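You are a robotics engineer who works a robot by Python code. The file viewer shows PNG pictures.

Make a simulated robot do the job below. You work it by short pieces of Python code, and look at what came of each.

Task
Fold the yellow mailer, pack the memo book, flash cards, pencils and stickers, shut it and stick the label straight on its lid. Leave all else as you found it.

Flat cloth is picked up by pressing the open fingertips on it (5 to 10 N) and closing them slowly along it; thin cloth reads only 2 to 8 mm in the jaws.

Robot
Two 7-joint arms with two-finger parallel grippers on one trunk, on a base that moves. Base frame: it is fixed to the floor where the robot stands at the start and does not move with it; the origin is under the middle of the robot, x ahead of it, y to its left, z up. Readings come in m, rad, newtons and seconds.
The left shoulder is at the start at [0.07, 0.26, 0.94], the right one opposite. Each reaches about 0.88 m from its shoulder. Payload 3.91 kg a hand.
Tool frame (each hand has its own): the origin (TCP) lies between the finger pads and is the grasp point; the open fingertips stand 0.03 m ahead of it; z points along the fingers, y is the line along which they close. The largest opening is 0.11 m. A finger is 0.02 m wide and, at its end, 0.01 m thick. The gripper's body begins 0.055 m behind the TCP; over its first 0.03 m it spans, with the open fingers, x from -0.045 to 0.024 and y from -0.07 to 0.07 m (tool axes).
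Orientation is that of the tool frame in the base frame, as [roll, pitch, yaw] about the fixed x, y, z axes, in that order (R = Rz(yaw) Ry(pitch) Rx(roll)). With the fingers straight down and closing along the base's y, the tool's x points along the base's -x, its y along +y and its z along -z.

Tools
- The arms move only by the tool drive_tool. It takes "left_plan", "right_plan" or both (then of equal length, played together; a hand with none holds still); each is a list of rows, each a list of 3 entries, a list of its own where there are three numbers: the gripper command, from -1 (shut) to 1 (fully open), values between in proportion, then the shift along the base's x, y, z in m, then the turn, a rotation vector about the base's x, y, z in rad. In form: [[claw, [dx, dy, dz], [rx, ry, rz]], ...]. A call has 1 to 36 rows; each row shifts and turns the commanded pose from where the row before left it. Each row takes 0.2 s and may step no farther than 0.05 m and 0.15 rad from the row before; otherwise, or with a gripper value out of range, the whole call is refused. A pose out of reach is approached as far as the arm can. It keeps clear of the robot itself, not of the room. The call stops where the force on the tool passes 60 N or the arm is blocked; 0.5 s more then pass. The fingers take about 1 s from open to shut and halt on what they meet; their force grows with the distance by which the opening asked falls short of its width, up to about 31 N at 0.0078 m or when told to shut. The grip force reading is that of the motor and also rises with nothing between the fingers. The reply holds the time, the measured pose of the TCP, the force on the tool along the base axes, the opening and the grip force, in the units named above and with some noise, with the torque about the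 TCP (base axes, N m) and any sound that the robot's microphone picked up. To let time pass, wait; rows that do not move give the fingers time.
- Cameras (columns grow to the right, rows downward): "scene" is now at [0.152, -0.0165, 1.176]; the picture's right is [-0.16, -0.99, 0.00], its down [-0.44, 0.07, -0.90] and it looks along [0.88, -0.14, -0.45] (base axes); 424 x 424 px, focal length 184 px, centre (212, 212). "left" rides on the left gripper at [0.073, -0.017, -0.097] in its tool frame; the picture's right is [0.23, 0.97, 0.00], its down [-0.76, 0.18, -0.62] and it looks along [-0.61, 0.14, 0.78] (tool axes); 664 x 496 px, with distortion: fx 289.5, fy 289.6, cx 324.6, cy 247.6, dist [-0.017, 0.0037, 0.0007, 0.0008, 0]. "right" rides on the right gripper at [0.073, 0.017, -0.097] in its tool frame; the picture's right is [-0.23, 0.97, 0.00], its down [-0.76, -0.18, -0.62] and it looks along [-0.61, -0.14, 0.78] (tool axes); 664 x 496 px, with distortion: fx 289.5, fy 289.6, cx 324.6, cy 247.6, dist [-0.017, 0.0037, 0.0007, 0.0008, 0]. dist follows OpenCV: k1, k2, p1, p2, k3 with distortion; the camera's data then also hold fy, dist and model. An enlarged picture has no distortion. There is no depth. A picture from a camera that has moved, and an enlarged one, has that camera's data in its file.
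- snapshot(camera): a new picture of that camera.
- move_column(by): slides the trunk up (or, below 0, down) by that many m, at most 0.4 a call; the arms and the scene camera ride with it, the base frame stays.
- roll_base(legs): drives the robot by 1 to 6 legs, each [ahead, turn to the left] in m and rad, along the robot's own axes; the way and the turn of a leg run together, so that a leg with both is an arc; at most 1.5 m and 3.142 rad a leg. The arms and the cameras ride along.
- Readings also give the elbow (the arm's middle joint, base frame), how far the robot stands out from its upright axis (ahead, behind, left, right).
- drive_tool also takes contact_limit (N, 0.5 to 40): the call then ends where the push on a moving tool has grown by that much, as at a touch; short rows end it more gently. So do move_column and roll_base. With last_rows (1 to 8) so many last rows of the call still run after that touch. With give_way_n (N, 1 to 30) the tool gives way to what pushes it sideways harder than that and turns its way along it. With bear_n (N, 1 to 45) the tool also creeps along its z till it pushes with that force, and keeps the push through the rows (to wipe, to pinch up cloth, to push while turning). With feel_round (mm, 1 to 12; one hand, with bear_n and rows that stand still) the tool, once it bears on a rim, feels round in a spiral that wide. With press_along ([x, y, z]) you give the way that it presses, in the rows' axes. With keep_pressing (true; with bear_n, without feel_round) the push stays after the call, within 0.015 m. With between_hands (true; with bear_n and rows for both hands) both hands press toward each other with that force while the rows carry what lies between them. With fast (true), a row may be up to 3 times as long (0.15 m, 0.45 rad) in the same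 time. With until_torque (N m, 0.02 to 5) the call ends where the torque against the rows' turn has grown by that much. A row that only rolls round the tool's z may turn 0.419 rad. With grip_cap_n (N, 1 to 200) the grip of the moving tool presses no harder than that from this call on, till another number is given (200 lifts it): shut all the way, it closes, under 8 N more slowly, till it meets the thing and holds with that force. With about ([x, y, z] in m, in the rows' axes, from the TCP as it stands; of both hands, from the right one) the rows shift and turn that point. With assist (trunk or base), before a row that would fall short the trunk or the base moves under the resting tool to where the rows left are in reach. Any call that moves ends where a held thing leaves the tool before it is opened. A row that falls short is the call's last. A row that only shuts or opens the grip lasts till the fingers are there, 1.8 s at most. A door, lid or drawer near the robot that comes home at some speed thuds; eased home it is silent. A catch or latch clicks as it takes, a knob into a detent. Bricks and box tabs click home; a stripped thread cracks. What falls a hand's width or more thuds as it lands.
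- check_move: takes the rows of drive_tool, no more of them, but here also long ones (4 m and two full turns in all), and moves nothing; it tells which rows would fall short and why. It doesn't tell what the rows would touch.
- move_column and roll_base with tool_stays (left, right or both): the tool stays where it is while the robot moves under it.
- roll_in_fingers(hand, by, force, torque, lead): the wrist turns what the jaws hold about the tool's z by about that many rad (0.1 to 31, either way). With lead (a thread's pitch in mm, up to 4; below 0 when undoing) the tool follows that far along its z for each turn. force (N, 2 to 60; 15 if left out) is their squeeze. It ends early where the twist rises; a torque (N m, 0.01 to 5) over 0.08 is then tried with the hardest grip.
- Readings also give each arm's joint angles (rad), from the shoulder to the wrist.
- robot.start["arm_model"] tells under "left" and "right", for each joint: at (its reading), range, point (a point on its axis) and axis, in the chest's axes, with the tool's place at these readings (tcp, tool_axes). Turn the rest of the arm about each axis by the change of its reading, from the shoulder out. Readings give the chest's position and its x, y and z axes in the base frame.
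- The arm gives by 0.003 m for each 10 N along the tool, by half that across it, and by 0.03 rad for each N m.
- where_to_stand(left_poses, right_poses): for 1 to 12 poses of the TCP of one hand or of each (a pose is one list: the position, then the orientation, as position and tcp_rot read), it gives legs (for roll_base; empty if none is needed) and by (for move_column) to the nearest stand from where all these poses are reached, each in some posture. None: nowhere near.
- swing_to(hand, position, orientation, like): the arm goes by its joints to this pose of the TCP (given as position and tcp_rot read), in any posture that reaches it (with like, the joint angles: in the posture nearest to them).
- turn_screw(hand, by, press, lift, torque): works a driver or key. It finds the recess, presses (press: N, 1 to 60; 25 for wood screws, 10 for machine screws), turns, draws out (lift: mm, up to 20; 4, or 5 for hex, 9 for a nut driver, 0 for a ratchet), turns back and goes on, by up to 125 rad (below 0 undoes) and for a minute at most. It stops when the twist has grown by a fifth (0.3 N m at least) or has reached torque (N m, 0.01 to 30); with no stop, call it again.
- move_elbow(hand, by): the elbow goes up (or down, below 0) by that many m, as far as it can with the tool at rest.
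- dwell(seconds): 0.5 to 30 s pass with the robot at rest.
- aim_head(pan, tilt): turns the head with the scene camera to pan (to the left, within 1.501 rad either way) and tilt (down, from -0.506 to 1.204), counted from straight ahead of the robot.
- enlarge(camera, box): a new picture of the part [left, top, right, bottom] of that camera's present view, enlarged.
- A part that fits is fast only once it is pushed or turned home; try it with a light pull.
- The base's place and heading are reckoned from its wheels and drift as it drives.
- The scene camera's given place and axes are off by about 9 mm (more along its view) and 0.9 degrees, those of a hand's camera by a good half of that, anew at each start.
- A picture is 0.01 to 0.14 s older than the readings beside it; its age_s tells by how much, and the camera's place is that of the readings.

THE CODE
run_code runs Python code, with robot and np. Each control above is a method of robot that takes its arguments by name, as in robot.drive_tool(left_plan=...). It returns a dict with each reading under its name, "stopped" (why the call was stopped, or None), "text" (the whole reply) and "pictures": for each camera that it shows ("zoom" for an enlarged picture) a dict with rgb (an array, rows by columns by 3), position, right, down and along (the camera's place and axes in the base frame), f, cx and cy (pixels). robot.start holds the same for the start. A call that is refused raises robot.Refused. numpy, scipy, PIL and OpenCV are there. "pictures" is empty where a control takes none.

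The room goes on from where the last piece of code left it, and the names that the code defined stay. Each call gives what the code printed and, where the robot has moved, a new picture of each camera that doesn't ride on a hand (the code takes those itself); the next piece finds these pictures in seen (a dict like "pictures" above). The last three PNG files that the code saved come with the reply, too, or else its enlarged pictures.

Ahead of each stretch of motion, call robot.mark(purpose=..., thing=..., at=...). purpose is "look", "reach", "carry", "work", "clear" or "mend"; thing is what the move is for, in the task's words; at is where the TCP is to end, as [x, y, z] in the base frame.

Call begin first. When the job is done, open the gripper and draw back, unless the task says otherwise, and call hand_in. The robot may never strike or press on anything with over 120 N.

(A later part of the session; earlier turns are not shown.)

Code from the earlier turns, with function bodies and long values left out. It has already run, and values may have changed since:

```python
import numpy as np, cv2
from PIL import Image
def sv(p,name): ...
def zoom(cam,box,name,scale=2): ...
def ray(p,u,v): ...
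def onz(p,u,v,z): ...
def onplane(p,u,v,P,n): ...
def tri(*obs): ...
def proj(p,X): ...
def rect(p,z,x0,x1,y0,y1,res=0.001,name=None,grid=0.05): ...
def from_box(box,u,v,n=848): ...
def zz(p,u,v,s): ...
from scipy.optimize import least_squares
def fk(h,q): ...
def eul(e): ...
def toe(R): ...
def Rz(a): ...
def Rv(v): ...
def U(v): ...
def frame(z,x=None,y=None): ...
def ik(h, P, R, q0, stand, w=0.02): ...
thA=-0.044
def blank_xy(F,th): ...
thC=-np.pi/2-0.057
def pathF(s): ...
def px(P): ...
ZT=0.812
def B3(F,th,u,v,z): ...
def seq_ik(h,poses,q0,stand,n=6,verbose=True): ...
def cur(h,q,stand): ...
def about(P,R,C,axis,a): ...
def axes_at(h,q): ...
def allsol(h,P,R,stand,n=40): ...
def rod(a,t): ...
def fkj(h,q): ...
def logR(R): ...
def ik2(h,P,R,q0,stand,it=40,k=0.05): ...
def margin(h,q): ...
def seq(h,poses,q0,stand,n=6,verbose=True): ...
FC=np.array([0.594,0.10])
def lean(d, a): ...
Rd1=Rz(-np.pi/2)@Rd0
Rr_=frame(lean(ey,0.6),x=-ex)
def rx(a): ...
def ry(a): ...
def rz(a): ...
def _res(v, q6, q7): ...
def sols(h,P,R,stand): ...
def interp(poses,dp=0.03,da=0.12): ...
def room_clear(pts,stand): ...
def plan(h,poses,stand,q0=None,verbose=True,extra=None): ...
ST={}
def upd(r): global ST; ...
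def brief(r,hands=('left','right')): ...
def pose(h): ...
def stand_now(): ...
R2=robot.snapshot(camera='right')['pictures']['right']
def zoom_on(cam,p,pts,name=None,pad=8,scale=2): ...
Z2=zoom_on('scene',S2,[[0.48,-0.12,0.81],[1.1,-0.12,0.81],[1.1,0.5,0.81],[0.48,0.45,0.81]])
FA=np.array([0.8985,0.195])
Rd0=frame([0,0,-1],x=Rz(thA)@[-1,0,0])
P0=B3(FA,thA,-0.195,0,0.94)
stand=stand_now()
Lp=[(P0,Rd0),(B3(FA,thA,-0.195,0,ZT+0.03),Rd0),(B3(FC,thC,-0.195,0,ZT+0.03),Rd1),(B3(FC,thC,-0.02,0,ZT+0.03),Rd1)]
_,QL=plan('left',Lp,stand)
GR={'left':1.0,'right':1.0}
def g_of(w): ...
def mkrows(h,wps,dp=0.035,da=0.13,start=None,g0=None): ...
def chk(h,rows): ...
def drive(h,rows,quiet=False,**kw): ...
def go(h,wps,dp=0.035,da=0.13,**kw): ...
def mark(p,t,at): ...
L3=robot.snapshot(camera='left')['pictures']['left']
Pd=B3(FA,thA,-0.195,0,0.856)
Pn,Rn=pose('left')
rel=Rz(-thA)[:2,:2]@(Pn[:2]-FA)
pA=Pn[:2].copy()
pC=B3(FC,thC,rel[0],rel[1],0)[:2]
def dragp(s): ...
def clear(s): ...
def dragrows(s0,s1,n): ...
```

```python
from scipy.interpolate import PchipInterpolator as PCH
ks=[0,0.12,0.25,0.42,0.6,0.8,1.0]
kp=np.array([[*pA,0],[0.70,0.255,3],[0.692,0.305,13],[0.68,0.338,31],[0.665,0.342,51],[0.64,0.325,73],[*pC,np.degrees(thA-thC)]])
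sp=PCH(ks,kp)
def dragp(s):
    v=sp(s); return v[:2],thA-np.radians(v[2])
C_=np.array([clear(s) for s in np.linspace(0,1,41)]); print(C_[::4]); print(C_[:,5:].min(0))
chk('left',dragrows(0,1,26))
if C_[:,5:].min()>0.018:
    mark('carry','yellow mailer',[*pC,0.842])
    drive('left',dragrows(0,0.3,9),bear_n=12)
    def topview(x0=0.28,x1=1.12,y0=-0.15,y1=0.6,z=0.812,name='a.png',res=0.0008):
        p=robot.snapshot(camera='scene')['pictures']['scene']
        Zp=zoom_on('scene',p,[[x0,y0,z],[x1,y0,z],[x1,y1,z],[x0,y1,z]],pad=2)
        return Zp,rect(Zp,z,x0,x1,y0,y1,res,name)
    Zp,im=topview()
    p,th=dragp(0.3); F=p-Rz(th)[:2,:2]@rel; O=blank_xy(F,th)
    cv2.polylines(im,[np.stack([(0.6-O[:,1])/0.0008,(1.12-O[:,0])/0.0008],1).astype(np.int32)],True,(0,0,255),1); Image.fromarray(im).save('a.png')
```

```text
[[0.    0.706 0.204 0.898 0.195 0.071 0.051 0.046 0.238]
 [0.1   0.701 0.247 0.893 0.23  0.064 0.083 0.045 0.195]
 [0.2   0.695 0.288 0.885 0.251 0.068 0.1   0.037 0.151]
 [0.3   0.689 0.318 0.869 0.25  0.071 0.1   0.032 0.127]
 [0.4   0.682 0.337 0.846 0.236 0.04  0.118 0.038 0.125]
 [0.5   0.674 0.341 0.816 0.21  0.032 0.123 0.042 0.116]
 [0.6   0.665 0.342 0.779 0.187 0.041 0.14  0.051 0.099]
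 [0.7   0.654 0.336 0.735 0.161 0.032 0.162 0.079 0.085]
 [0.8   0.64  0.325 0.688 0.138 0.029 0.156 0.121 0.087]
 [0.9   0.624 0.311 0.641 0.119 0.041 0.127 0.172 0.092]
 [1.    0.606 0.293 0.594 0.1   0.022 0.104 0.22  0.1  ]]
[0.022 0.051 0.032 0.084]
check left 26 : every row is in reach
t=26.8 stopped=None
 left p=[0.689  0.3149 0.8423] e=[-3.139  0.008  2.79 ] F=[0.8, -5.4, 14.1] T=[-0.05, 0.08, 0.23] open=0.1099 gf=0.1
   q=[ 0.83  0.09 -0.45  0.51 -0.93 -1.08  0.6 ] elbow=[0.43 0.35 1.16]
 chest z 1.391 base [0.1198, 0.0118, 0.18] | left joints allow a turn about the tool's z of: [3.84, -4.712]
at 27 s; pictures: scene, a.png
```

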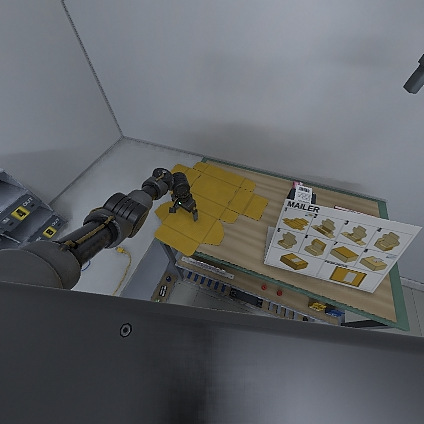

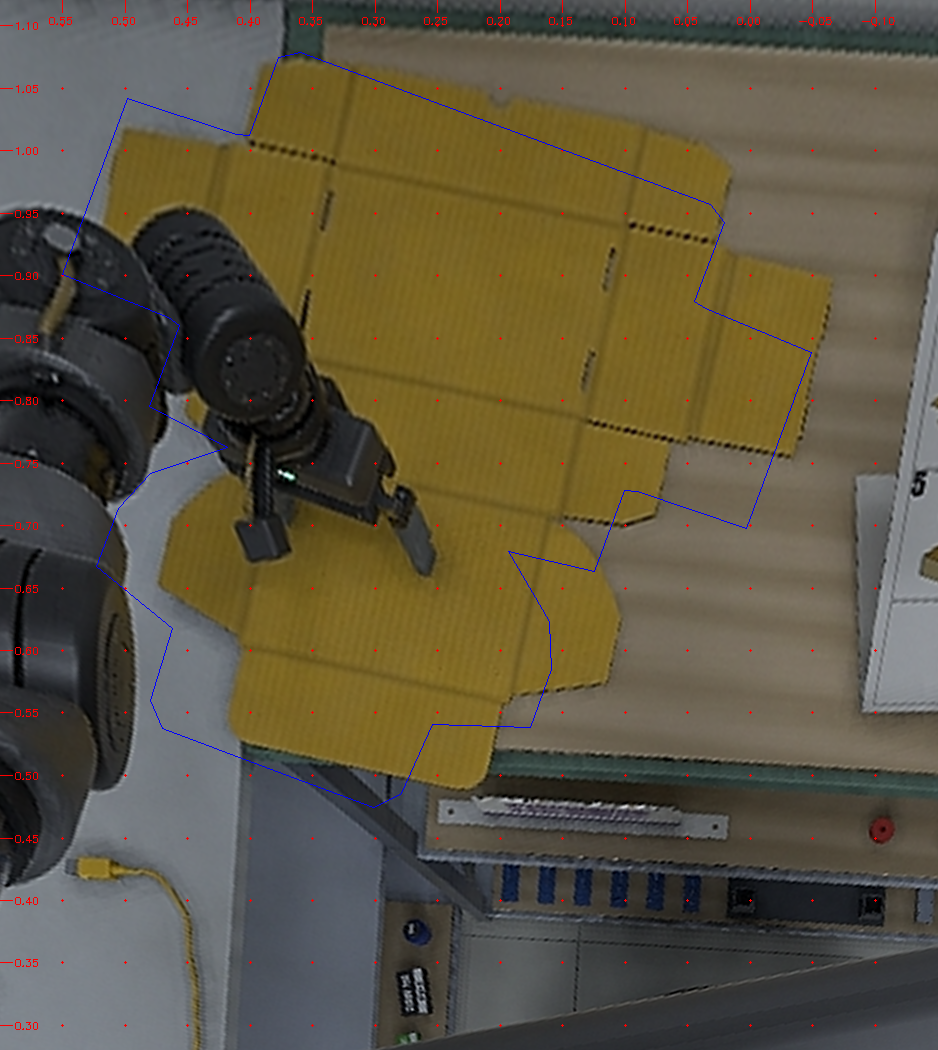

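```python
from scipy.ndimage import map_coordinates, gaussian_filter
from scipy.optimize import minimize
def yellow(rgb):
    f=rgb.astype(float); r,g,b=f[...,0],f[...,1],f[...,2]
    return np.clip(((r-b)/(r+10)-0.38)/0.25,0,1)
def dark(rgb):
    f=rgb.astype(float); return (f.max(-1)<88)&(yellow(rgb)<0.3)
uu,vv=np.meshgrid(np.arange(-0.41,0.18,0.002),np.arange(-0.31,0.311,0.002),indexing='ij')
def samp(p,img,F,th,u,v,z=0.812):
    P=np.stack([F[0]+np.cos(th)*u-np.sin(th)*v,F[1]+np.sin(th)*u+np.cos(th)*v,np.full(u.shape,z)],-1).reshape(-1,3)
    uv=proj(p,P); return map_coordinates(img,[uv[:,1],uv[:,0]],order=1,mode='nearest').reshape(u.shape)
TEM=samp(Z2,yellow(Z2['rgb']),FA,thA,uu,vv)
def fitblank(p,F,th,sel=None):
    Y=yellow(p['rgb']); D=gaussian_filter(dark(p['rgb']).astype(float),1.5); x=np.r_[F,th]
    for sg in (4,1):
        T=gaussian_filter(TEM,sg); Ys=gaussian_filter(Y,sg*1.2); band=(np.abs(gaussian_filter(TEM,sg*2)-0.5)<0.45)
        if sel is not None: band&=sel
        u,v,t=uu[band],vv[band],T[band]
        w=samp(p,D,x[:2],x[2],u,v)<0.3
        x=least_squares(lambda x:(samp(p,Ys,x[:2],x[2],u,v)-t)*w,x,x_scale=[.01,.01,.04],diff_step=None,loss='soft_l1',f_scale=0.2,jac='3-point').x
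    return x[:2],x[2]
F,th=fitblank(Zp,[0.888,0.233],-0.2); print(F,np.degrees(th))
def mkpath(F,th,rel_,keys):
    global rel,sp,th0
    rel=np.array(rel_); th0=th
    kp=np.array([[*F,th]]+keys); d=np.r_[0,np.cumsum(np.linalg.norm(np.diff(kp,axis=0)*[1,1,0.2],axis=1))]
    sp=PCH(d/d[-1],kp)
def dragp(s):
    v=sp(s); return v[:2]+Rz(v[2])[:2,:2]@rel,v[2]
dg=np.radians
mkpath(F,th,[-0.172,-0.01],[[0.868,0.248,dg(-21)],[0.84,0.24,dg(-34)],[0.775,0.195,dg(-54)],[0.685,0.145,dg(-76)],[*FC,thC]])
C_=np.array([clear(s) for s in np.linspace(0,1,41)]); print(C_[::4]); print(C_[:,5:].min(0))
```

```text
[0.8838 0.2296] -11.877610178584046
[[0.    0.713 0.255 0.884 0.23  0.048 0.078 0.036 0.165]
 [0.1   0.703 0.303 0.866 0.248 0.067 0.099 0.032 0.127]
 [0.2   0.693 0.326 0.843 0.241 0.044 0.131 0.04  0.12 ]
 [0.3   0.682 0.334 0.817 0.226 0.047 0.138 0.042 0.106]
 [0.4   0.671 0.33  0.789 0.204 0.048 0.14  0.049 0.095]
 [0.5   0.66  0.326 0.759 0.186 0.047 0.162 0.063 0.082]
 [0.6   0.65  0.321 0.729 0.168 0.041 0.172 0.084 0.077]
 [0.7   0.638 0.313 0.696 0.151 0.038 0.168 0.112 0.082]
 [0.8   0.625 0.302 0.664 0.134 0.042 0.149 0.146 0.087]
 [0.9   0.611 0.288 0.629 0.117 0.043 0.119 0.185 0.093]
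 [1.    0.594 0.272 0.594 0.1   0.022 0.104 0.22  0.1  ]]
[0.022 0.078 0.032 0.077]
at 27 s; pictures: none, as the robot has not moved
```

```python
p,th_=dragp(0); Rh=frame([0,0,-1],x=Rz(th_)@[-1,0,0]); Pn,Rn=pose('left')
mark('mend','yellow mailer',[*p,0.842])
go('left',[(Pn+[0.002,-0.005,0.009],Rn,None),(np.r_[p,0.851],Rh),(np.r_[p,0.8405],Rh,None,2)],dp=0.03)
mark('carry','yellow mailer',[*dragp(1)[0],0.842])
still=lambda h,n:[[GR[h],[0,0,0],[0,0,0]]]*n
drive('left',still('left',3)+dragrows(0,0.4,14),bear_n=28)
def showfit(F0,th0_,sel=None,**kw):
    global Zp
    Zp,im=topview(**kw); F,th=fitblank(Zp,F0,th0_,sel); O=blank_xy(F,th)
    cv2.polylines(im,[np.stack([(0.6-O[:,1])/0.0008,(1.12-O[:,0])/0.0008],1).astype(np.int32)],True,(0,0,255),1); Image.fromarray(im).save('a.png')
    print('fit',F,np.degrees(th),'expected',F0,np.degrees(th0_)); return F,th
F,th=showfit(sp(0.4)[:2],sp(0.4)[2])
```

```text
t=28.2 stopped=None
 left p=[0.7122 0.2553 0.8411] e=[-3.14  -0.003  2.928] F=[-5.1, 0.6, 18.8] T=[-0.12, 0.19, -0.02] open=0.1096 gf=0.1
   q=[ 0.92 -0.08 -0.42  0.27 -0.64 -1.08  0.5 ] elbow=[0.46 0.29 1.18]
 chest z 1.390 base [0.1197, 0.0118, 0.182] | left joints allow a turn about the tool's z of: [3.491, -3.84]
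t=32.0 stopped=None
 left p=[0.6793 0.3328 0.8411] e=[-3.142  0.006  2.288] F=[8.3, 1.4, 28.5] T=[-0.25, 0.27, 0.86] open=0.1096 gf=0.0
   q=[ 0.86  0.13 -0.56  0.51 -1.04 -0.98  0.22] elbow=[0.43 0.37 1.17]
 chest z 1.390 base [0.1198, 0.0118, 0.18] | left joints allow a turn about the tool's z of: [4.538, -6.283]
fit [0.8201 0.2194] -38.06202602351664 expected [0.7887 0.2045] -50.22050913426804
at 32 s; pictures: scene, a.png
```

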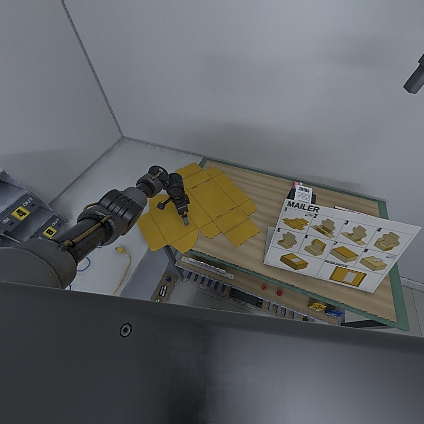

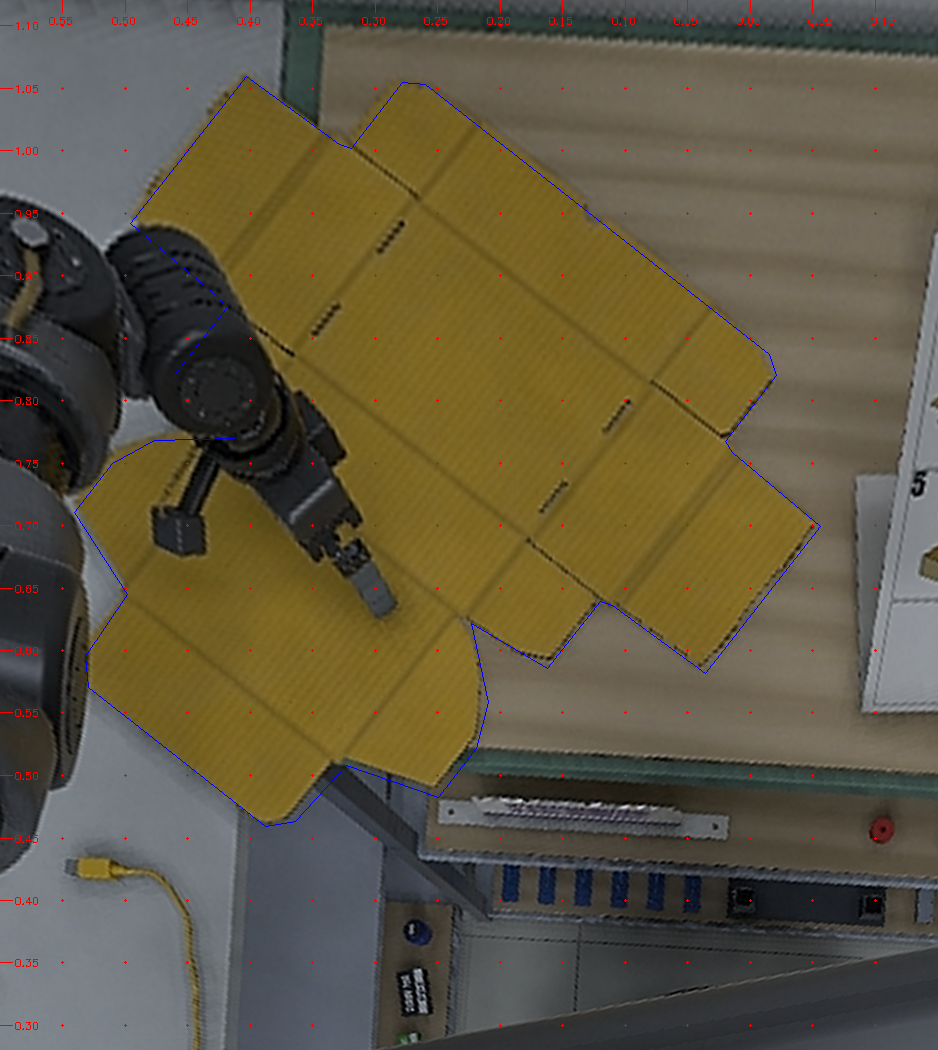

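```python
def dragrows2(s1,n,gain):
    wps=[]; p0,t0=dragp(0); Pn,Rn=pose('left')
    for s in np.linspace(0,s1,n+1)[1:]:
        p,th=dragp(s); wps.append((np.r_[p,Pn[2]],Rz((th-t0)*gain)@Rn))
    return mkrows('left',wps)
Pn,Rn=pose('left'); rl=Rz(-th)[:2,:2]@(Pn[:2]-F); print(rl)
mkpath(F,th,rl,[[0.775,0.193,dg(-54)],[0.685,0.147,dg(-76)],[*FC,thC]])
C_=np.array([clear(s) for s in np.linspace(0,1,41)]); print(C_[::8]); print(C_[:,5:].min(0))
chk('left',dragrows2(1,26,1.35))
drive('left',dragrows2(0.68,20,1.35),bear_n=28)
F,th=showfit(sp(0.68)[:2],sp(0.68)[2])
```

```text
[-0.1808  0.0025]
[[0.    0.679 0.333 0.82  0.219 0.031 0.129 0.051 0.115]
 [0.2   0.672 0.341 0.783 0.197 0.045 0.141 0.052 0.095]
 [0.4   0.661 0.337 0.739 0.174 0.043 0.171 0.076 0.078]
 [0.6   0.646 0.326 0.692 0.151 0.04  0.167 0.116 0.081]
 [0.8   0.629 0.306 0.644 0.126 0.047 0.135 0.168 0.089]
 [1.    0.607 0.28  0.594 0.1   0.022 0.104 0.22  0.1  ]]
[0.022 0.104 0.048 0.077]
check left 26 : every row is in reach
t=36.5 stopped=None
 left p=[0.6375 0.3194 0.8421] e=[ 3.139 -0.012  1.327] F=[11.3, 3.6, 28.4] T=[0.19, 0.5, 0.22] open=0.1087 gf=0.1
   q=[ 0.82  0.23 -0.82  0.8  -1.27 -0.85 -0.29] elbow=[0.41 0.4  1.15]
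 chest z 1.392 base [0.1198, 0.0118, 0.18] | left joints allow a turn about the tool's z of: [3.665, -5.934]
fit [0.7141 0.1705] -72.78095813069729 expected [0.6733 0.141 ] -78.4656968958496
at 36 s; pictures: scene, a.png
```

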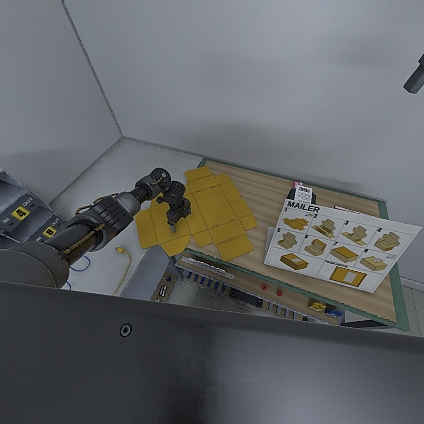

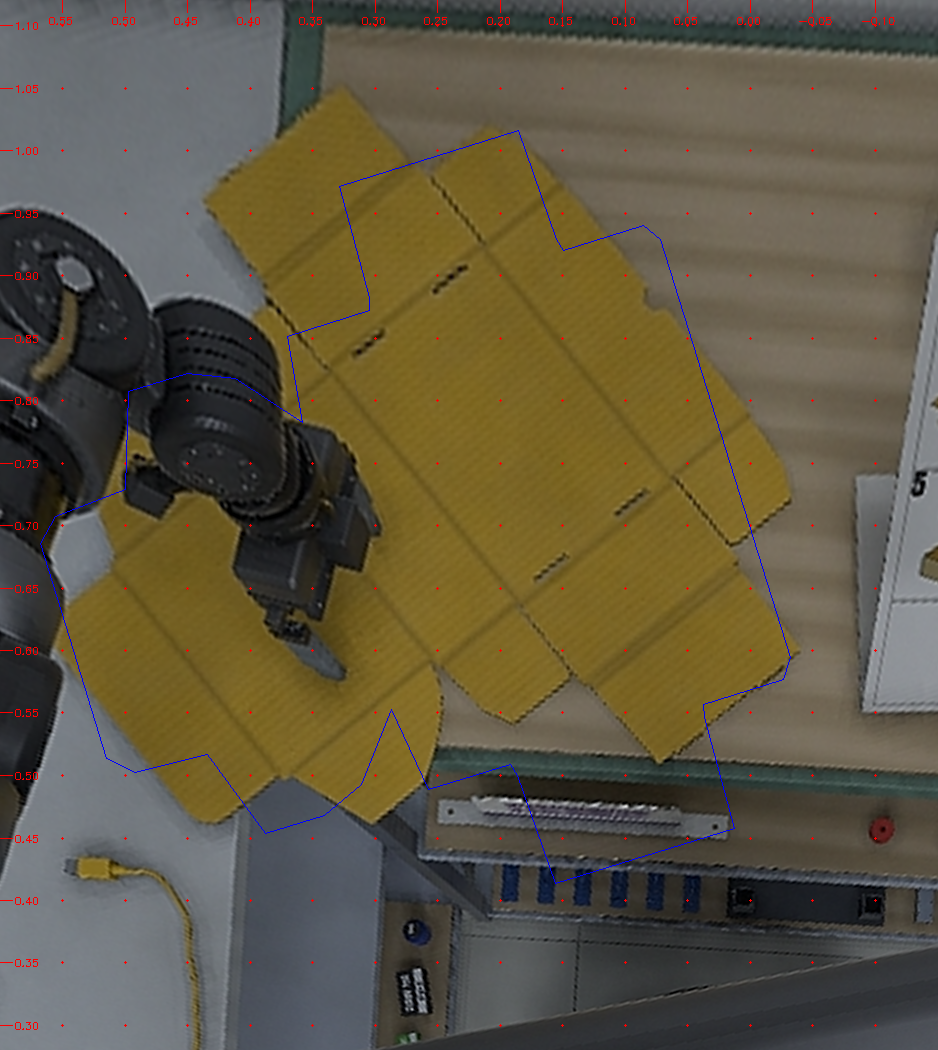

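```python
def fitglobal(p,F0,th0_,dF=0.08,dth=0.6):
    Y=gaussian_filter(yellow(p['rgb']),2); D=gaussian_filter(dark(p['rgb']).astype(float),1.5); I=(Y-0.5)*(D<0.3)
    u,v,t=uu[::5,::5],vv[::5,::5],TEM[::5,::5]-0.5; best=(-1e9,)
    for a in np.arange(-dth,dth+1e-6,0.07):
        for dx in np.arange(-dF,dF+1e-6,0.02):
            for dy in np.arange(-dF,dF+1e-6,0.02):
                s=(samp(p,I,[F0[0]+dx,F0[1]+dy],th0_+a,u,v)*(t>0)).sum()
                if s>best[0]: best=(s,[F0[0]+dx,F0[1]+dy],th0_+a)
    return fitblank(p,best[1],best[2])
F,th=fitglobal(Zp,[0.76,0.19],dg(-55),0.04,0.3); print(F,np.degrees(th))
PL,RL=pose('left'); rl=Rz(-th)[:2,:2]@(PL[:2]-F); print(rl)
rr=np.array([0.05,-0.08])
# blank path: pivot about the left hand, which drifts toward its final place
pLC=B3(FC,thC,*rl,0)[:2]; print('left final',pLC)
pLm=PL[:2]+(pLC-PL[:2])*0.55
def st(s):
    t=th+(thC-th)*s; pl=PL[:2]+(pLm-PL[:2])*s**2; return pl-Rz(t)[:2,:2]@rl,t,pl
mkpath(F,th,rl,[[*st(s)[0],st(s)[1]] for s in np.linspace(0,1,7)[1:]])
C_=np.array([clear(s) for s in np.linspace(0,1,21)]); print(C_[::4]); print(C_[:,5:].min(0))
tipR=lambda s: B3(st(s)[0],st(s)[1],*rr,ZT)
Rr0=frame(lean([0.85,0.5,0],0.33),x=[-0.85,-0.5,0])
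def tcp(tip,R,d=0.03): return np.array(tip)-d*R[:,2]
Rpz=[(tcp(tipR(0)+[-0.02,0,0.1],Rr0),Rr0)]+[(tcp(tipR(s),Rr0),Rr0) for s in (0,0.5,1)]+[(np.array([0.47,-0.09,0.9]),Rr_),(np.array([0.472,-0.09,0.83]),Rr_)]
print([np.round(p[0],3) for p in Rpz])
_,QR=plan('right',Rpz,stand_now())
```

```text
[0.7754 0.1978] -50.75142736655698
[-0.1814 -0.0298]
left final [0.5746 0.2828]
[[0.    0.638 0.319 0.775 0.198 0.043 0.143 0.061 0.091]
 [0.2   0.636 0.318 0.752 0.176 0.04  0.161 0.067 0.084]
 [0.4   0.631 0.316 0.724 0.157 0.035 0.165 0.087 0.087]
 [0.6   0.624 0.311 0.692 0.141 0.037 0.155 0.117 0.097]
 [0.8   0.614 0.306 0.658 0.127 0.048 0.132 0.155 0.106]
 [1.    0.603 0.299 0.622 0.116 0.04  0.105 0.192 0.118]]
[0.035 0.105 0.061 0.083]
[array([0.717, 0.104, 0.94 ]), array([0.737, 0.104, 0.84 ]), array([0.644, 0.074, 0.84 ]), array([0.531, 0.066, 0.84 ]), array([ 0.47, -0.09,  0.9 ]), array([ 0.472, -0.09 ,  0.83 ])]
right 0 m 0.37 q [ 1.12  0.06 -1.44  1.07 -1.09 -0.6   2.  ] elbow [ 0.57 -0.17  1.23] wrist [0.66 0.07 1.12]
right 1 m 0.32 q [ 0.96 -0.08 -1.36  0.57 -0.76 -0.53  1.5 ] elbow [ 0.53 -0.12  1.18] wrist [0.68 0.07 1.02]
right 2 m 0.53 q [ 0.99  0.13 -1.68  1.21 -0.84 -0.65  2.06] elbow [ 0.55 -0.2   1.18] wrist [0.59 0.04 1.02]
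right 3 m 0.48 q [ 0.87  0.17 -1.67  1.54 -0.99 -0.94  2.3 ] elbow [ 0.52 -0.22  1.14] wrist [0.48 0.03 1.02]
right 4 m 0.46 q [ 0.46  0.85 -1.21  2.06 -0.72 -0.5   2.37] elbow [ 0.41 -0.47  1.15] wrist [ 0.46 -0.2   1.06]
right 5 m 0.69 q [ 0.37  0.78 -1.22  1.83 -0.57 -0.42  2.15] elbow [ 0.39 -0.45  1.13] wrist [ 0.47 -0.2   0.99]
min margin 0.32 cost 0.8
at 36 s; pictures: none, as the robot has not moved
```

```python
Ph=tcp(tipR(0)+[0,0,0.018],Rr0)
rows=mkrows('right',[(np.array([0.66,0.04,1.22]),Rv(logR(Rr0@pose('right')[1].T)*0.5)@pose('right')[1],0),(Rpz[0][0],Rr0,-1),(Ph,Rr0,-1,4)],dp=0.045)
out=chk('right',rows)
if 'every row' in out:
    mark('reach','yellow mailer',tcp(tipR(0),Rr0))
    drive('right',rows)
    go('right',[(Ph-[0,0,0.025],Rr0)],dp=0.004,contact_limit=3)
```

```text
check right 20 : every row is in reach
t=41.6 stopped=None
 right p=[0.7405 0.1053 0.8577] e=[-3.137  0.328 -2.607] F=[0.3, 0.1, 0.2] T=[0.0, 0.0, -0.01] open=0.0000 gf=23.0
   q=[ 1.21 -0.13 -2.14  0.73 -0.7  -0.09  2.23] elbow=[ 0.56 -0.1   1.24]
 chest z 1.389 base [0.1198, 0.0118, 0.18] | right joints allow a turn about the tool's z of: [2.793, -5.585]
t=43.4 stopped=stopped in row 6 (right hand): the force on the tool changed by as much as was asked; the commanded pose now lies on the row's line, as far along as the tool got
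 right p=[0.7363 0.1052 0.842 ] e=[ 3.139  0.328 -2.611] F=[-0.2, 0.2, 1.6] T=[0.04, 0.01, -0.02] open=0.0000 gf=22.7
   q=[ 1.18 -0.13 -2.14  0.7  -0.67 -0.09  2.21] elbow=[ 0.55 -0.1   1.23]
 chest z 1.388 base [0.1197, 0.0118, 0.18] | right joints allow a turn about the tool's z of: [2.793, -5.585] | stopped in row 6 (right hand): the force on the tool changed by as much as was asked; the commanded pose now lies on the row's line, as far along as the tool got
at 43 s; pictures: scene
```

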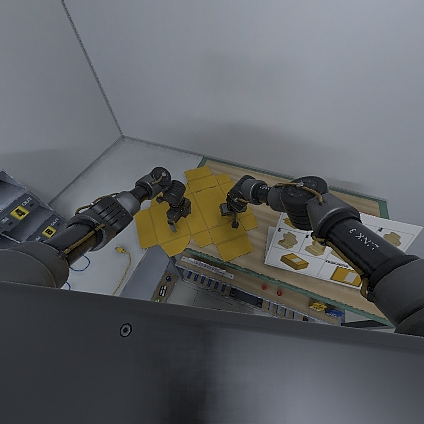

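```python
def both(rl_,rr_,quiet=False,**kw):
    n=max(len(rl_),len(rr_))
    rl_=rl_+[[rl_[-1][0] if rl_ else GR['left'],[0,0,0],[0,0,0]]]*(n-len(rl_)); rr_=rr_+[[rr_[-1][0] if rr_ else GR['right'],[0,0,0],[0,0,0]]]*(n-len(rr_))
    if kw.pop('check',False):
        t=robot.check_move(left_plan=rl_[:36],right_plan=rr_[:36])['text']; print('check both',n,t); return t
    for i in range(0,n,36):
        r=robot.drive_tool(left_plan=rl_[i:i+36],right_plan=rr_[i:i+36],**kw); upd(r)
        GR['left']=rl_[min(i+36,n)-1][0]; GR['right']=rr_[min(i+36,n)-1][0]
        if r['stopped']: break
    if not quiet: brief(r)
    return r
def carry2(F0,t0,states,gl=1.0,gr=0.0):
    out=[]
    for h,g in (('left',gl),('right',gr)):
        P,R=pose(h); tip=P+0.03*R[:,2]; rl_=Rz(-t0)[:2,:2]@(tip[:2]-F0); w=[]
        for Fs,ts in states:
            Rn=Rz((ts-t0)*g)@R; w.append((tcp(B3(Fs,ts,*rl_,tip[2]),Rn),Rn))
        out.append(mkrows(h,w))
    return out
states=[st(s)[:2] for s in np.linspace(0,0.85,17)[1:]]
a,b=carry2(F,th,states,1.0,0.3)
if 'every row' in both(a,b,check=True):
    mark('carry','yellow mailer',tipR(1))
    both(still('left',2)+a,still('right',2)+b,bear_n=16,press_along=[0,0,-1])
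    Zp,im=topview(); F,th=fitglobal(Zp,*states[-1],0.04,0.3); F,th=showfit(F,th); print(states[-1][0],np.degrees(states[-1][1]))
```

```text
check both 16 every row is in reach
t=47.4 stopped=None
 left p=[0.6148 0.3026 0.8425] e=[ 3.141 -0.01   0.696] F=[1.2, -3.8, 16.3] T=[0.15, 0.26, 0.17] open=0.1095 gf=0.1
   q=[ 0.81  0.29 -0.97  0.97 -1.34 -0.76 -0.69] elbow=[0.4  0.41 1.15]
 right p=[0.5708 0.069  0.8424] e=[-3.138  0.353 -2.802] F=[8.8, 1.7, 14.4] T=[0.03, -0.3, 0.0] open=0.0000 gf=22.9
   q=[ 1.09  0.06 -1.98  1.46 -0.93 -0.76  2.71] elbow=[ 0.56 -0.17  1.2 ]
 chest z 1.387 base [0.1198, 0.0118, 0.18] | left joints allow a turn about the tool's z of: [3.142, -6.283] | right joints allow a turn about the tool's z of: [3.142, -6.109]
fit [0.678  0.1288] -79.45126470257739 expected [0.678  0.1287] -79.45927450345577
[0.6521 0.1253] -86.88869462239238
at 47 s; pictures: scene, a.png
```

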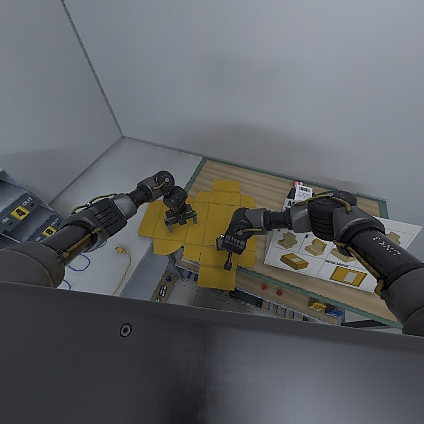

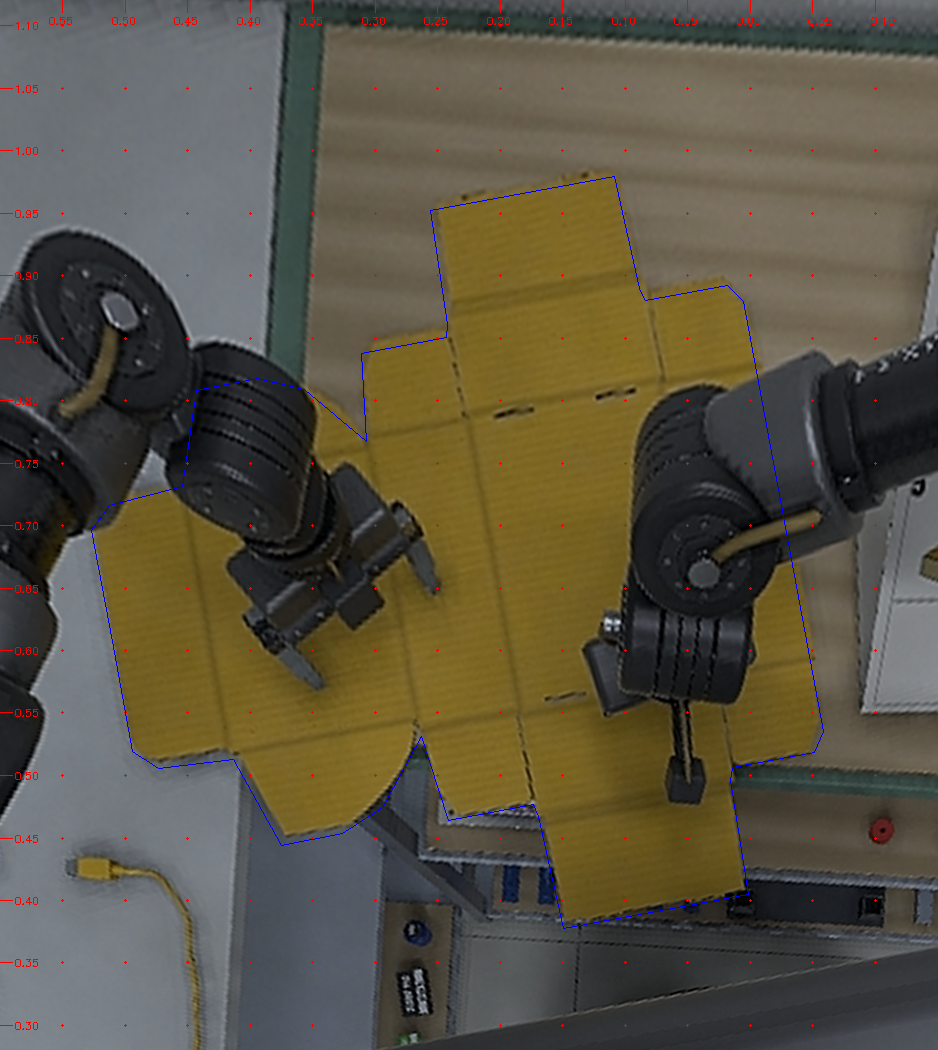

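```python
tgt=(np.array([0.617,0.106]),dg(-96))
states=[(F+(tgt[0]-F)*s,th+(tgt[1]-th)*s) for s in np.linspace(0,1,11)[1:]]
a,b=carry2(F,th,states,1.0,0.3)
if 'every row' in both(a,b,check=True):
    both(a,b,bear_n=20,press_along=[0,0,-1])
    Zp,im=topview(); F,th=fitglobal(Zp,*states[-1],0.04,0.3); F,th=showfit(F,th); print(states[-1][0],np.degrees(states[-1][1]))
```

```text
check both 10 every row is in reach
t=49.8 stopped=None
 left p=[0.6043 0.2923 0.8424] e=[ 3.142 -0.009  0.416] F=[-1.0, 0.8, 18.9] T=[0.03, 0.18, 0.17] open=0.1100 gf=0.1
   q=[ 0.82  0.3  -1.05  1.03 -1.34 -0.72 -0.88] elbow=[0.4  0.41 1.15]
 right p=[0.4998 0.0763 0.8431] e=[-3.133  0.354 -2.884] F=[12.4, -2.5, 22.5] T=[-0.13, -0.44, 0.0] open=0.0000 gf=22.7
   q=[ 0.97 -0.   -1.9   1.55 -1.19 -0.94  3.02] elbow=[ 0.53 -0.15  1.17]
 chest z 1.387 base [0.1198, 0.0118, 0.18] | left joints allow a turn about the tool's z of: [2.793, -6.283] | right joints allow a turn about the tool's z of: [3.316, -6.283]
fit [0.6234 0.1071] -94.25994081268361 expected [0.6235 0.107 ] -94.2449219554267
[0.617 0.106] -96.00000000000001
at 50 s; pictures: scene, a.png
```

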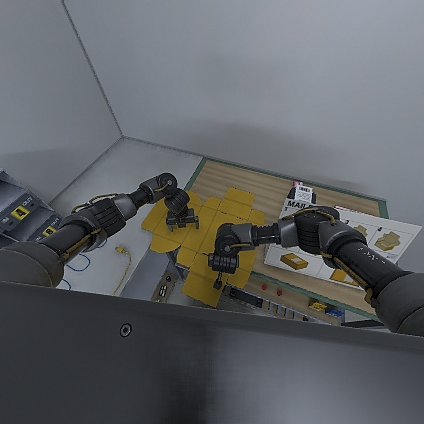

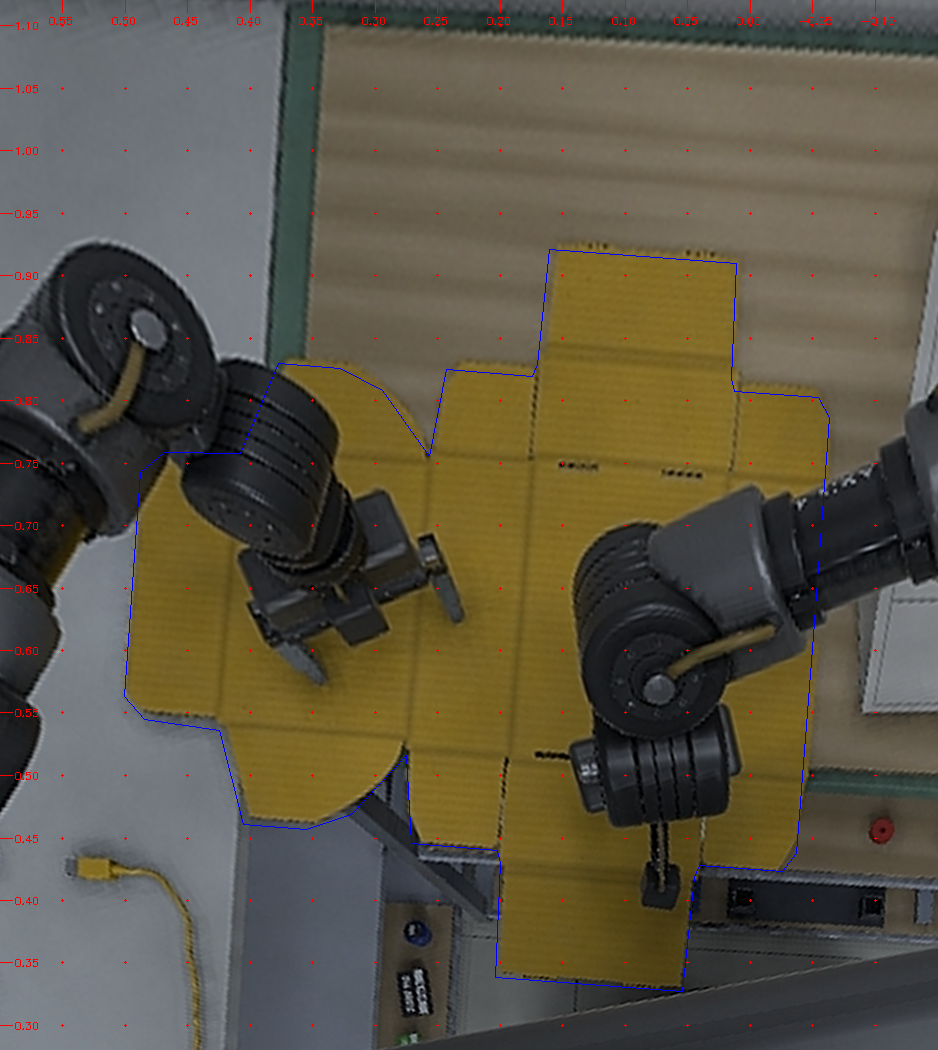

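```python
def axes(th): return Rz(th)@np.array([1.,0,0]),Rz(th)@np.array([0,1.,0])
eu,ev=axes(th)
RLh=frame([0,0,-1],x=-eu); PL,RL=pose('left'); PR,RR=pose('right')
Ph=B3(F,th,-0.02,0.02,0.8465)
Rr_=frame(lean(-eu,0.6),x=-ev)
tipready=B3(F,th,0.185,-0.15,0.87)
a=mkrows('left',[(PL+[0,-0.005,0.015],RL,None,2),(Ph+[0,0.02,0.013],RLh,None,8),(Ph,RLh,None,2)])
b=mkrows('right',[(PR+[-0.005,-0.01,0.03],RR,None,2),(tcp(tipready,Rr_),Rr_,None,10)])
if 'every row' in both(a,b,check=True):
    mark('reach','yellow mailer',Ph)
    both(a,b)
    mark('carry','yellow mailer',Ph-0.032*ev)
    PL,RL=pose('left')
    drive('left',still('left',4)+mkrows('left',[(PL-0.034*ev,RL,None,5)]),bear_n=20,keep_pressing=True)
    F,th=showfit(F-0.03*ev[:2],th)
    Rh=robot.snapshot(camera='right')['pictures']['right']; sv(Rh,'b.png')
```

```text
check both 13 every row is in reach
t=53.5 stopped=None
 left p=[0.6439 0.1277 0.8413] e=[ 3.14  -0.005  1.481] F=[-0.5, 5.4, 13.4] T=[0.08, 0.25, -0.07] open=0.1101 gf=0.0
   q=[ 0.86 -0.12 -0.92  0.61 -1.17 -0.93  0.01] elbow=[0.44 0.26 1.16]
 right p=[ 0.4518 -0.0832  0.8901] e=[ 2.531 -0.023  3.08 ] F=[-0.2, 0.6, 0.1] T=[-0.01, 0.01, 0.02] open=0.0000 gf=23.2
   q=[ 0.55  0.86 -1.41  2.07 -0.56 -0.5   2.38] elbow=[ 0.43 -0.47  1.16]
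 chest z 1.388 base [0.1198, 0.0118, 0.18] | left joints allow a turn about the tool's z of: [4.014, -2.793] | right joints allow a turn about the tool's z of: [0.524, -5.411]
t=55.8 stopped=None
 left p=[0.6129 0.127  0.8408] e=[3.14  0.    1.485] F=[8.5, -0.5, 19.7] T=[-0.02, 0.23, -0.03] open=0.1086 gf=0.2
   q=[ 0.78 -0.06 -0.9   0.82 -1.3  -1.    0.17] elbow=[0.43 0.28 1.14]
 chest z 1.389 base [0.1198, 0.0118, 0.18] | left joints allow a turn about the tool's z of: [4.189, -2.967]
fit [0.6047 0.102 ] -94.77283961307857 expected [0.5935 0.1093] -94.25994081268361
at 56 s; pictures: scene, a.png, b.png
```

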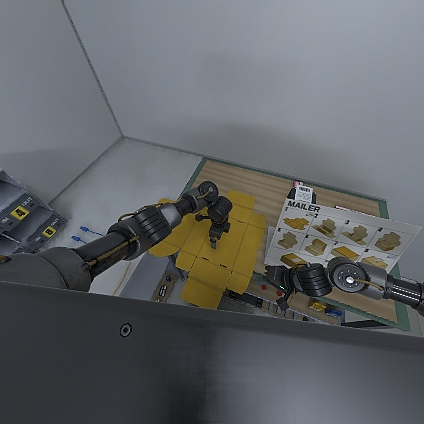

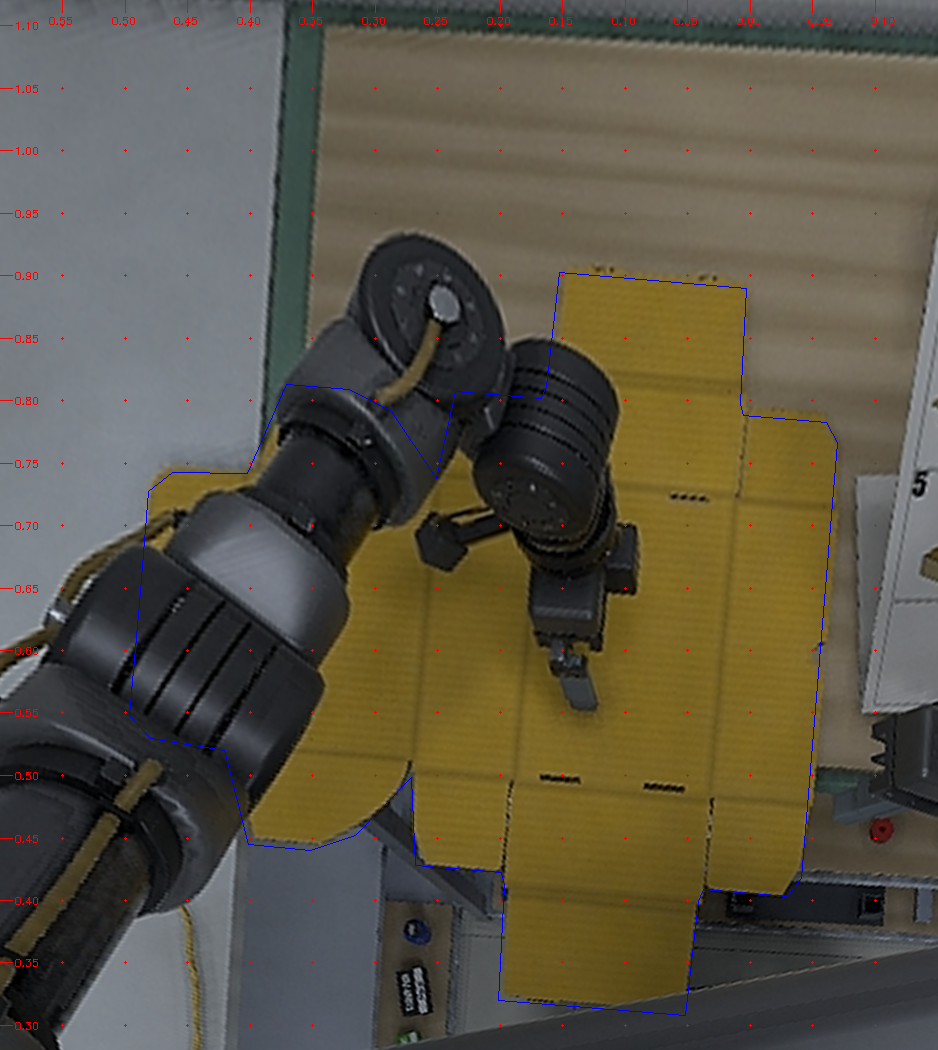

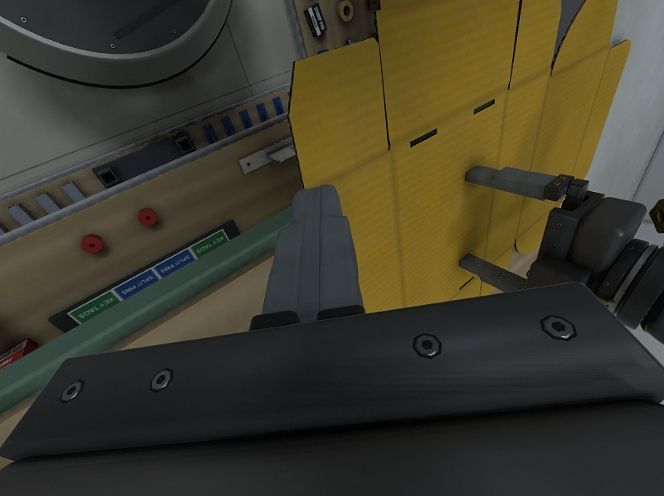

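```python
im=rect(Rh,0.812,0.36,0.66,-0.12,0.25,0.0004,None,grid=0.02)
def drawO(im,F,th,x1,y1,res):
    O=blank_xy(F,th); cv2.polylines(im,[np.stack([(y1-O[:,1])/res,(x1-O[:,0])/res],1).astype(np.int32)],True,(0,0,255),1)
drawO(im,F,th,0.66,0.25,0.0004); Image.fromarray(im).save('a.png')
zoom('right',[220,120,420,300],'b.png',1.5);
```

```text
at 56 s; pictures: a.png, b.png
```

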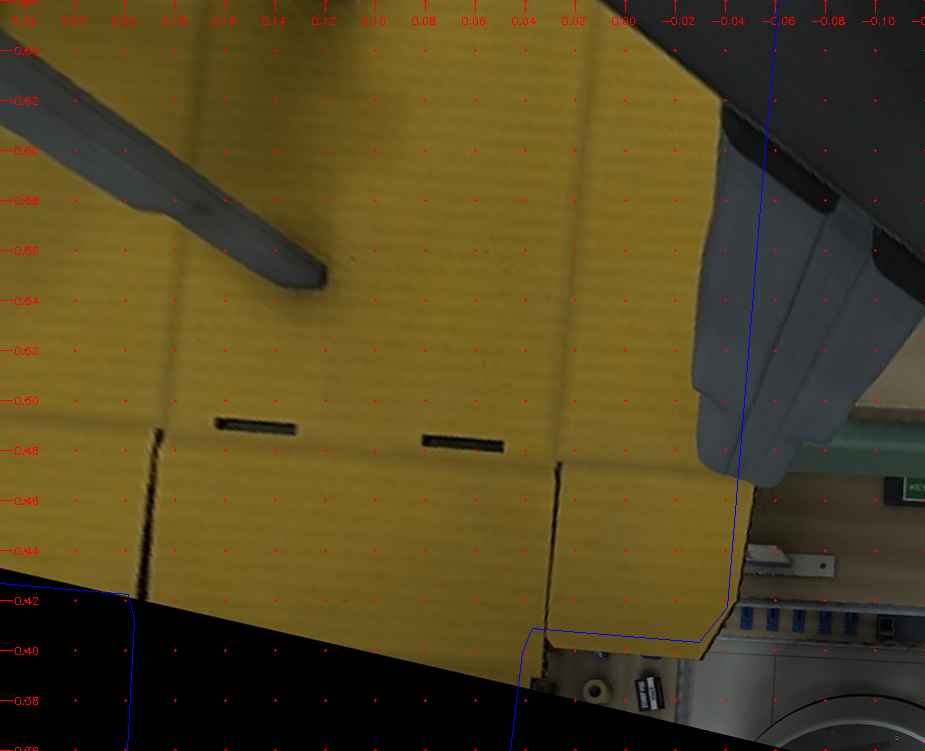

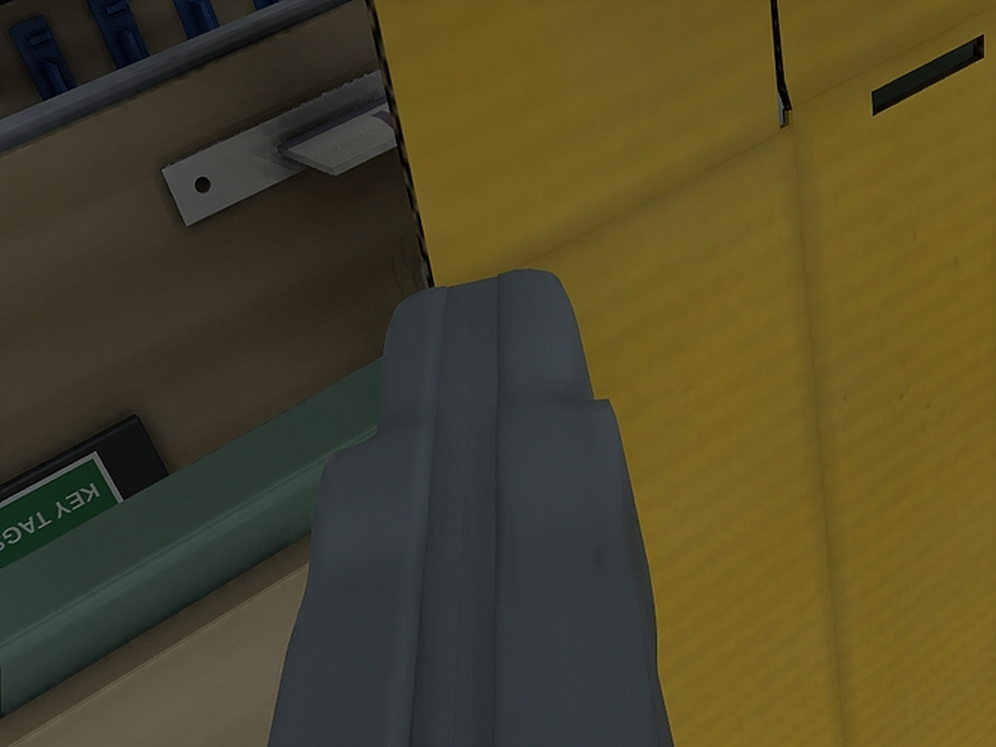

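```python
def cmdpose(h):
    P,R=pose(h); f=np.array(ST[h+'_ft_force'])
    if np.linalg.norm(f)<2.5: return P,R
    z=R[:,2]; fz=(f@z)*z; return P-0.00028*fz-0.0004*(f-fz),R
def go(h,wps,dp=0.035,da=0.13,**kw): return drive(h,mkrows(h,wps,dp,da,start=cmdpose(h)),**kw)
F=F-[0.004,0.002]; eu,ev=axes(th)
lam=0.6; Rr_=frame(lean(-eu,lam),x=-ev)
dup=np.array([np.sin(lam),np.cos(lam)]); nn=np.array([-np.cos(lam),np.sin(lam)]); Cc=np.array([0.078,0.811])
def ftip(al,v):
    e=np.array([np.cos(al),np.sin(al)]); m=np.array([np.sin(al),-np.cos(al)])
    if al<np.pi/2-lam: T=Cc+0.08*e-0.02*dup-0.012*nn
    else: T=Cc+0.066*e+0.012*m-0.007*dup
    return tcp(B3(F,th,T[0],v,T[1]),Rr_)
v0=-0.1245
P0=ftip(0,v0); print(P0+0.03*Rr_[:,2])
mark('work','yellow mailer',ftip(dg(60),-0.095))
go('right',[(P0+0.022*eu+[0,0,0.035],Rr_)],dp=0.025,quiet=True)
r=go('right',[(P0+0.014*eu+[0,0,0.003],Rr_),(P0+0.001*eu,Rr_)],dp=0.008,contact_limit=6)
if not r['stopped']:
    w=[(ftip(dg(a),v0+0.03*np.clip((a-25)/35,0,1)),Rr_) for a in range(5,61,5)]
    r=drive('right',mkrows('right',w)+still('right',3),contact_limit=12)
    print(ST['left_ft_force'],ST['left_ft_torque'])
def look(name='a.png',pts=None,cam='scene',scale=2,pad=10):
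    p=robot.snapshot(camera=cam)['pictures'][cam]
    if pts is None: pts=[B3(F,th,u,v,z) for u in (-0.2,0.2) for v in (-0.2,0.2) for z in (0.81,0.95)]
    return zoom_on(cam,p,pts,name,pad=pad,scale=scale)
def hand(h,name):
    p=robot.snapshot(camera=h)['pictures'][h]; sv(p,name); return p
look(); hand('right','b.png');
```

```text
[ 0.4636 -0.0457  0.7877]
t=59.6 stopped=None
 right p=[ 0.4643 -0.0633  0.8124] e=[ 2.547 -0.002  3.056] F=[-1.1, -1.6, 1.0] T=[-0.01, 0.02, -0.01] open=0.0000 gf=23.0
   q=[ 0.47  0.73 -1.44  1.8  -0.42 -0.45  2.21] elbow=[ 0.41 -0.43  1.12]
 chest z 1.389 base [0.1198, 0.0118, 0.18] | right joints allow a turn about the tool's z of: [0.873, -5.585]
t=62.6 stopped=stopped in row 9 (right hand): the force on the tool changed by as much as was asked; the commanded pose now lies on the row's line, as far along as the tool got
 right p=[ 0.466  -0.051   0.8578] e=[ 2.541 -0.003  3.067] F=[0.6, -2.7, -2.1] T=[-0.02, 0.04, -0.01] open=0.0000 gf=22.6
   q=[ 0.54  0.75 -1.43  1.93 -0.52 -0.52  2.34] elbow=[ 0.43 -0.43  1.14]
 chest z 1.389 base [0.1199, 0.0118, 0.182] | right joints allow a turn about the tool's z of: [0.698, -5.585] | stopped in row 9 (right hand): the force on the tool changed by as much as was asked; the commanded pose now lies on the row's line, as far along as the tool got
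[4.4, 1.4, 21.0] [0.03, 0.24, 0.15]
at 63 s; pictures: scene, a.png, b.png
```

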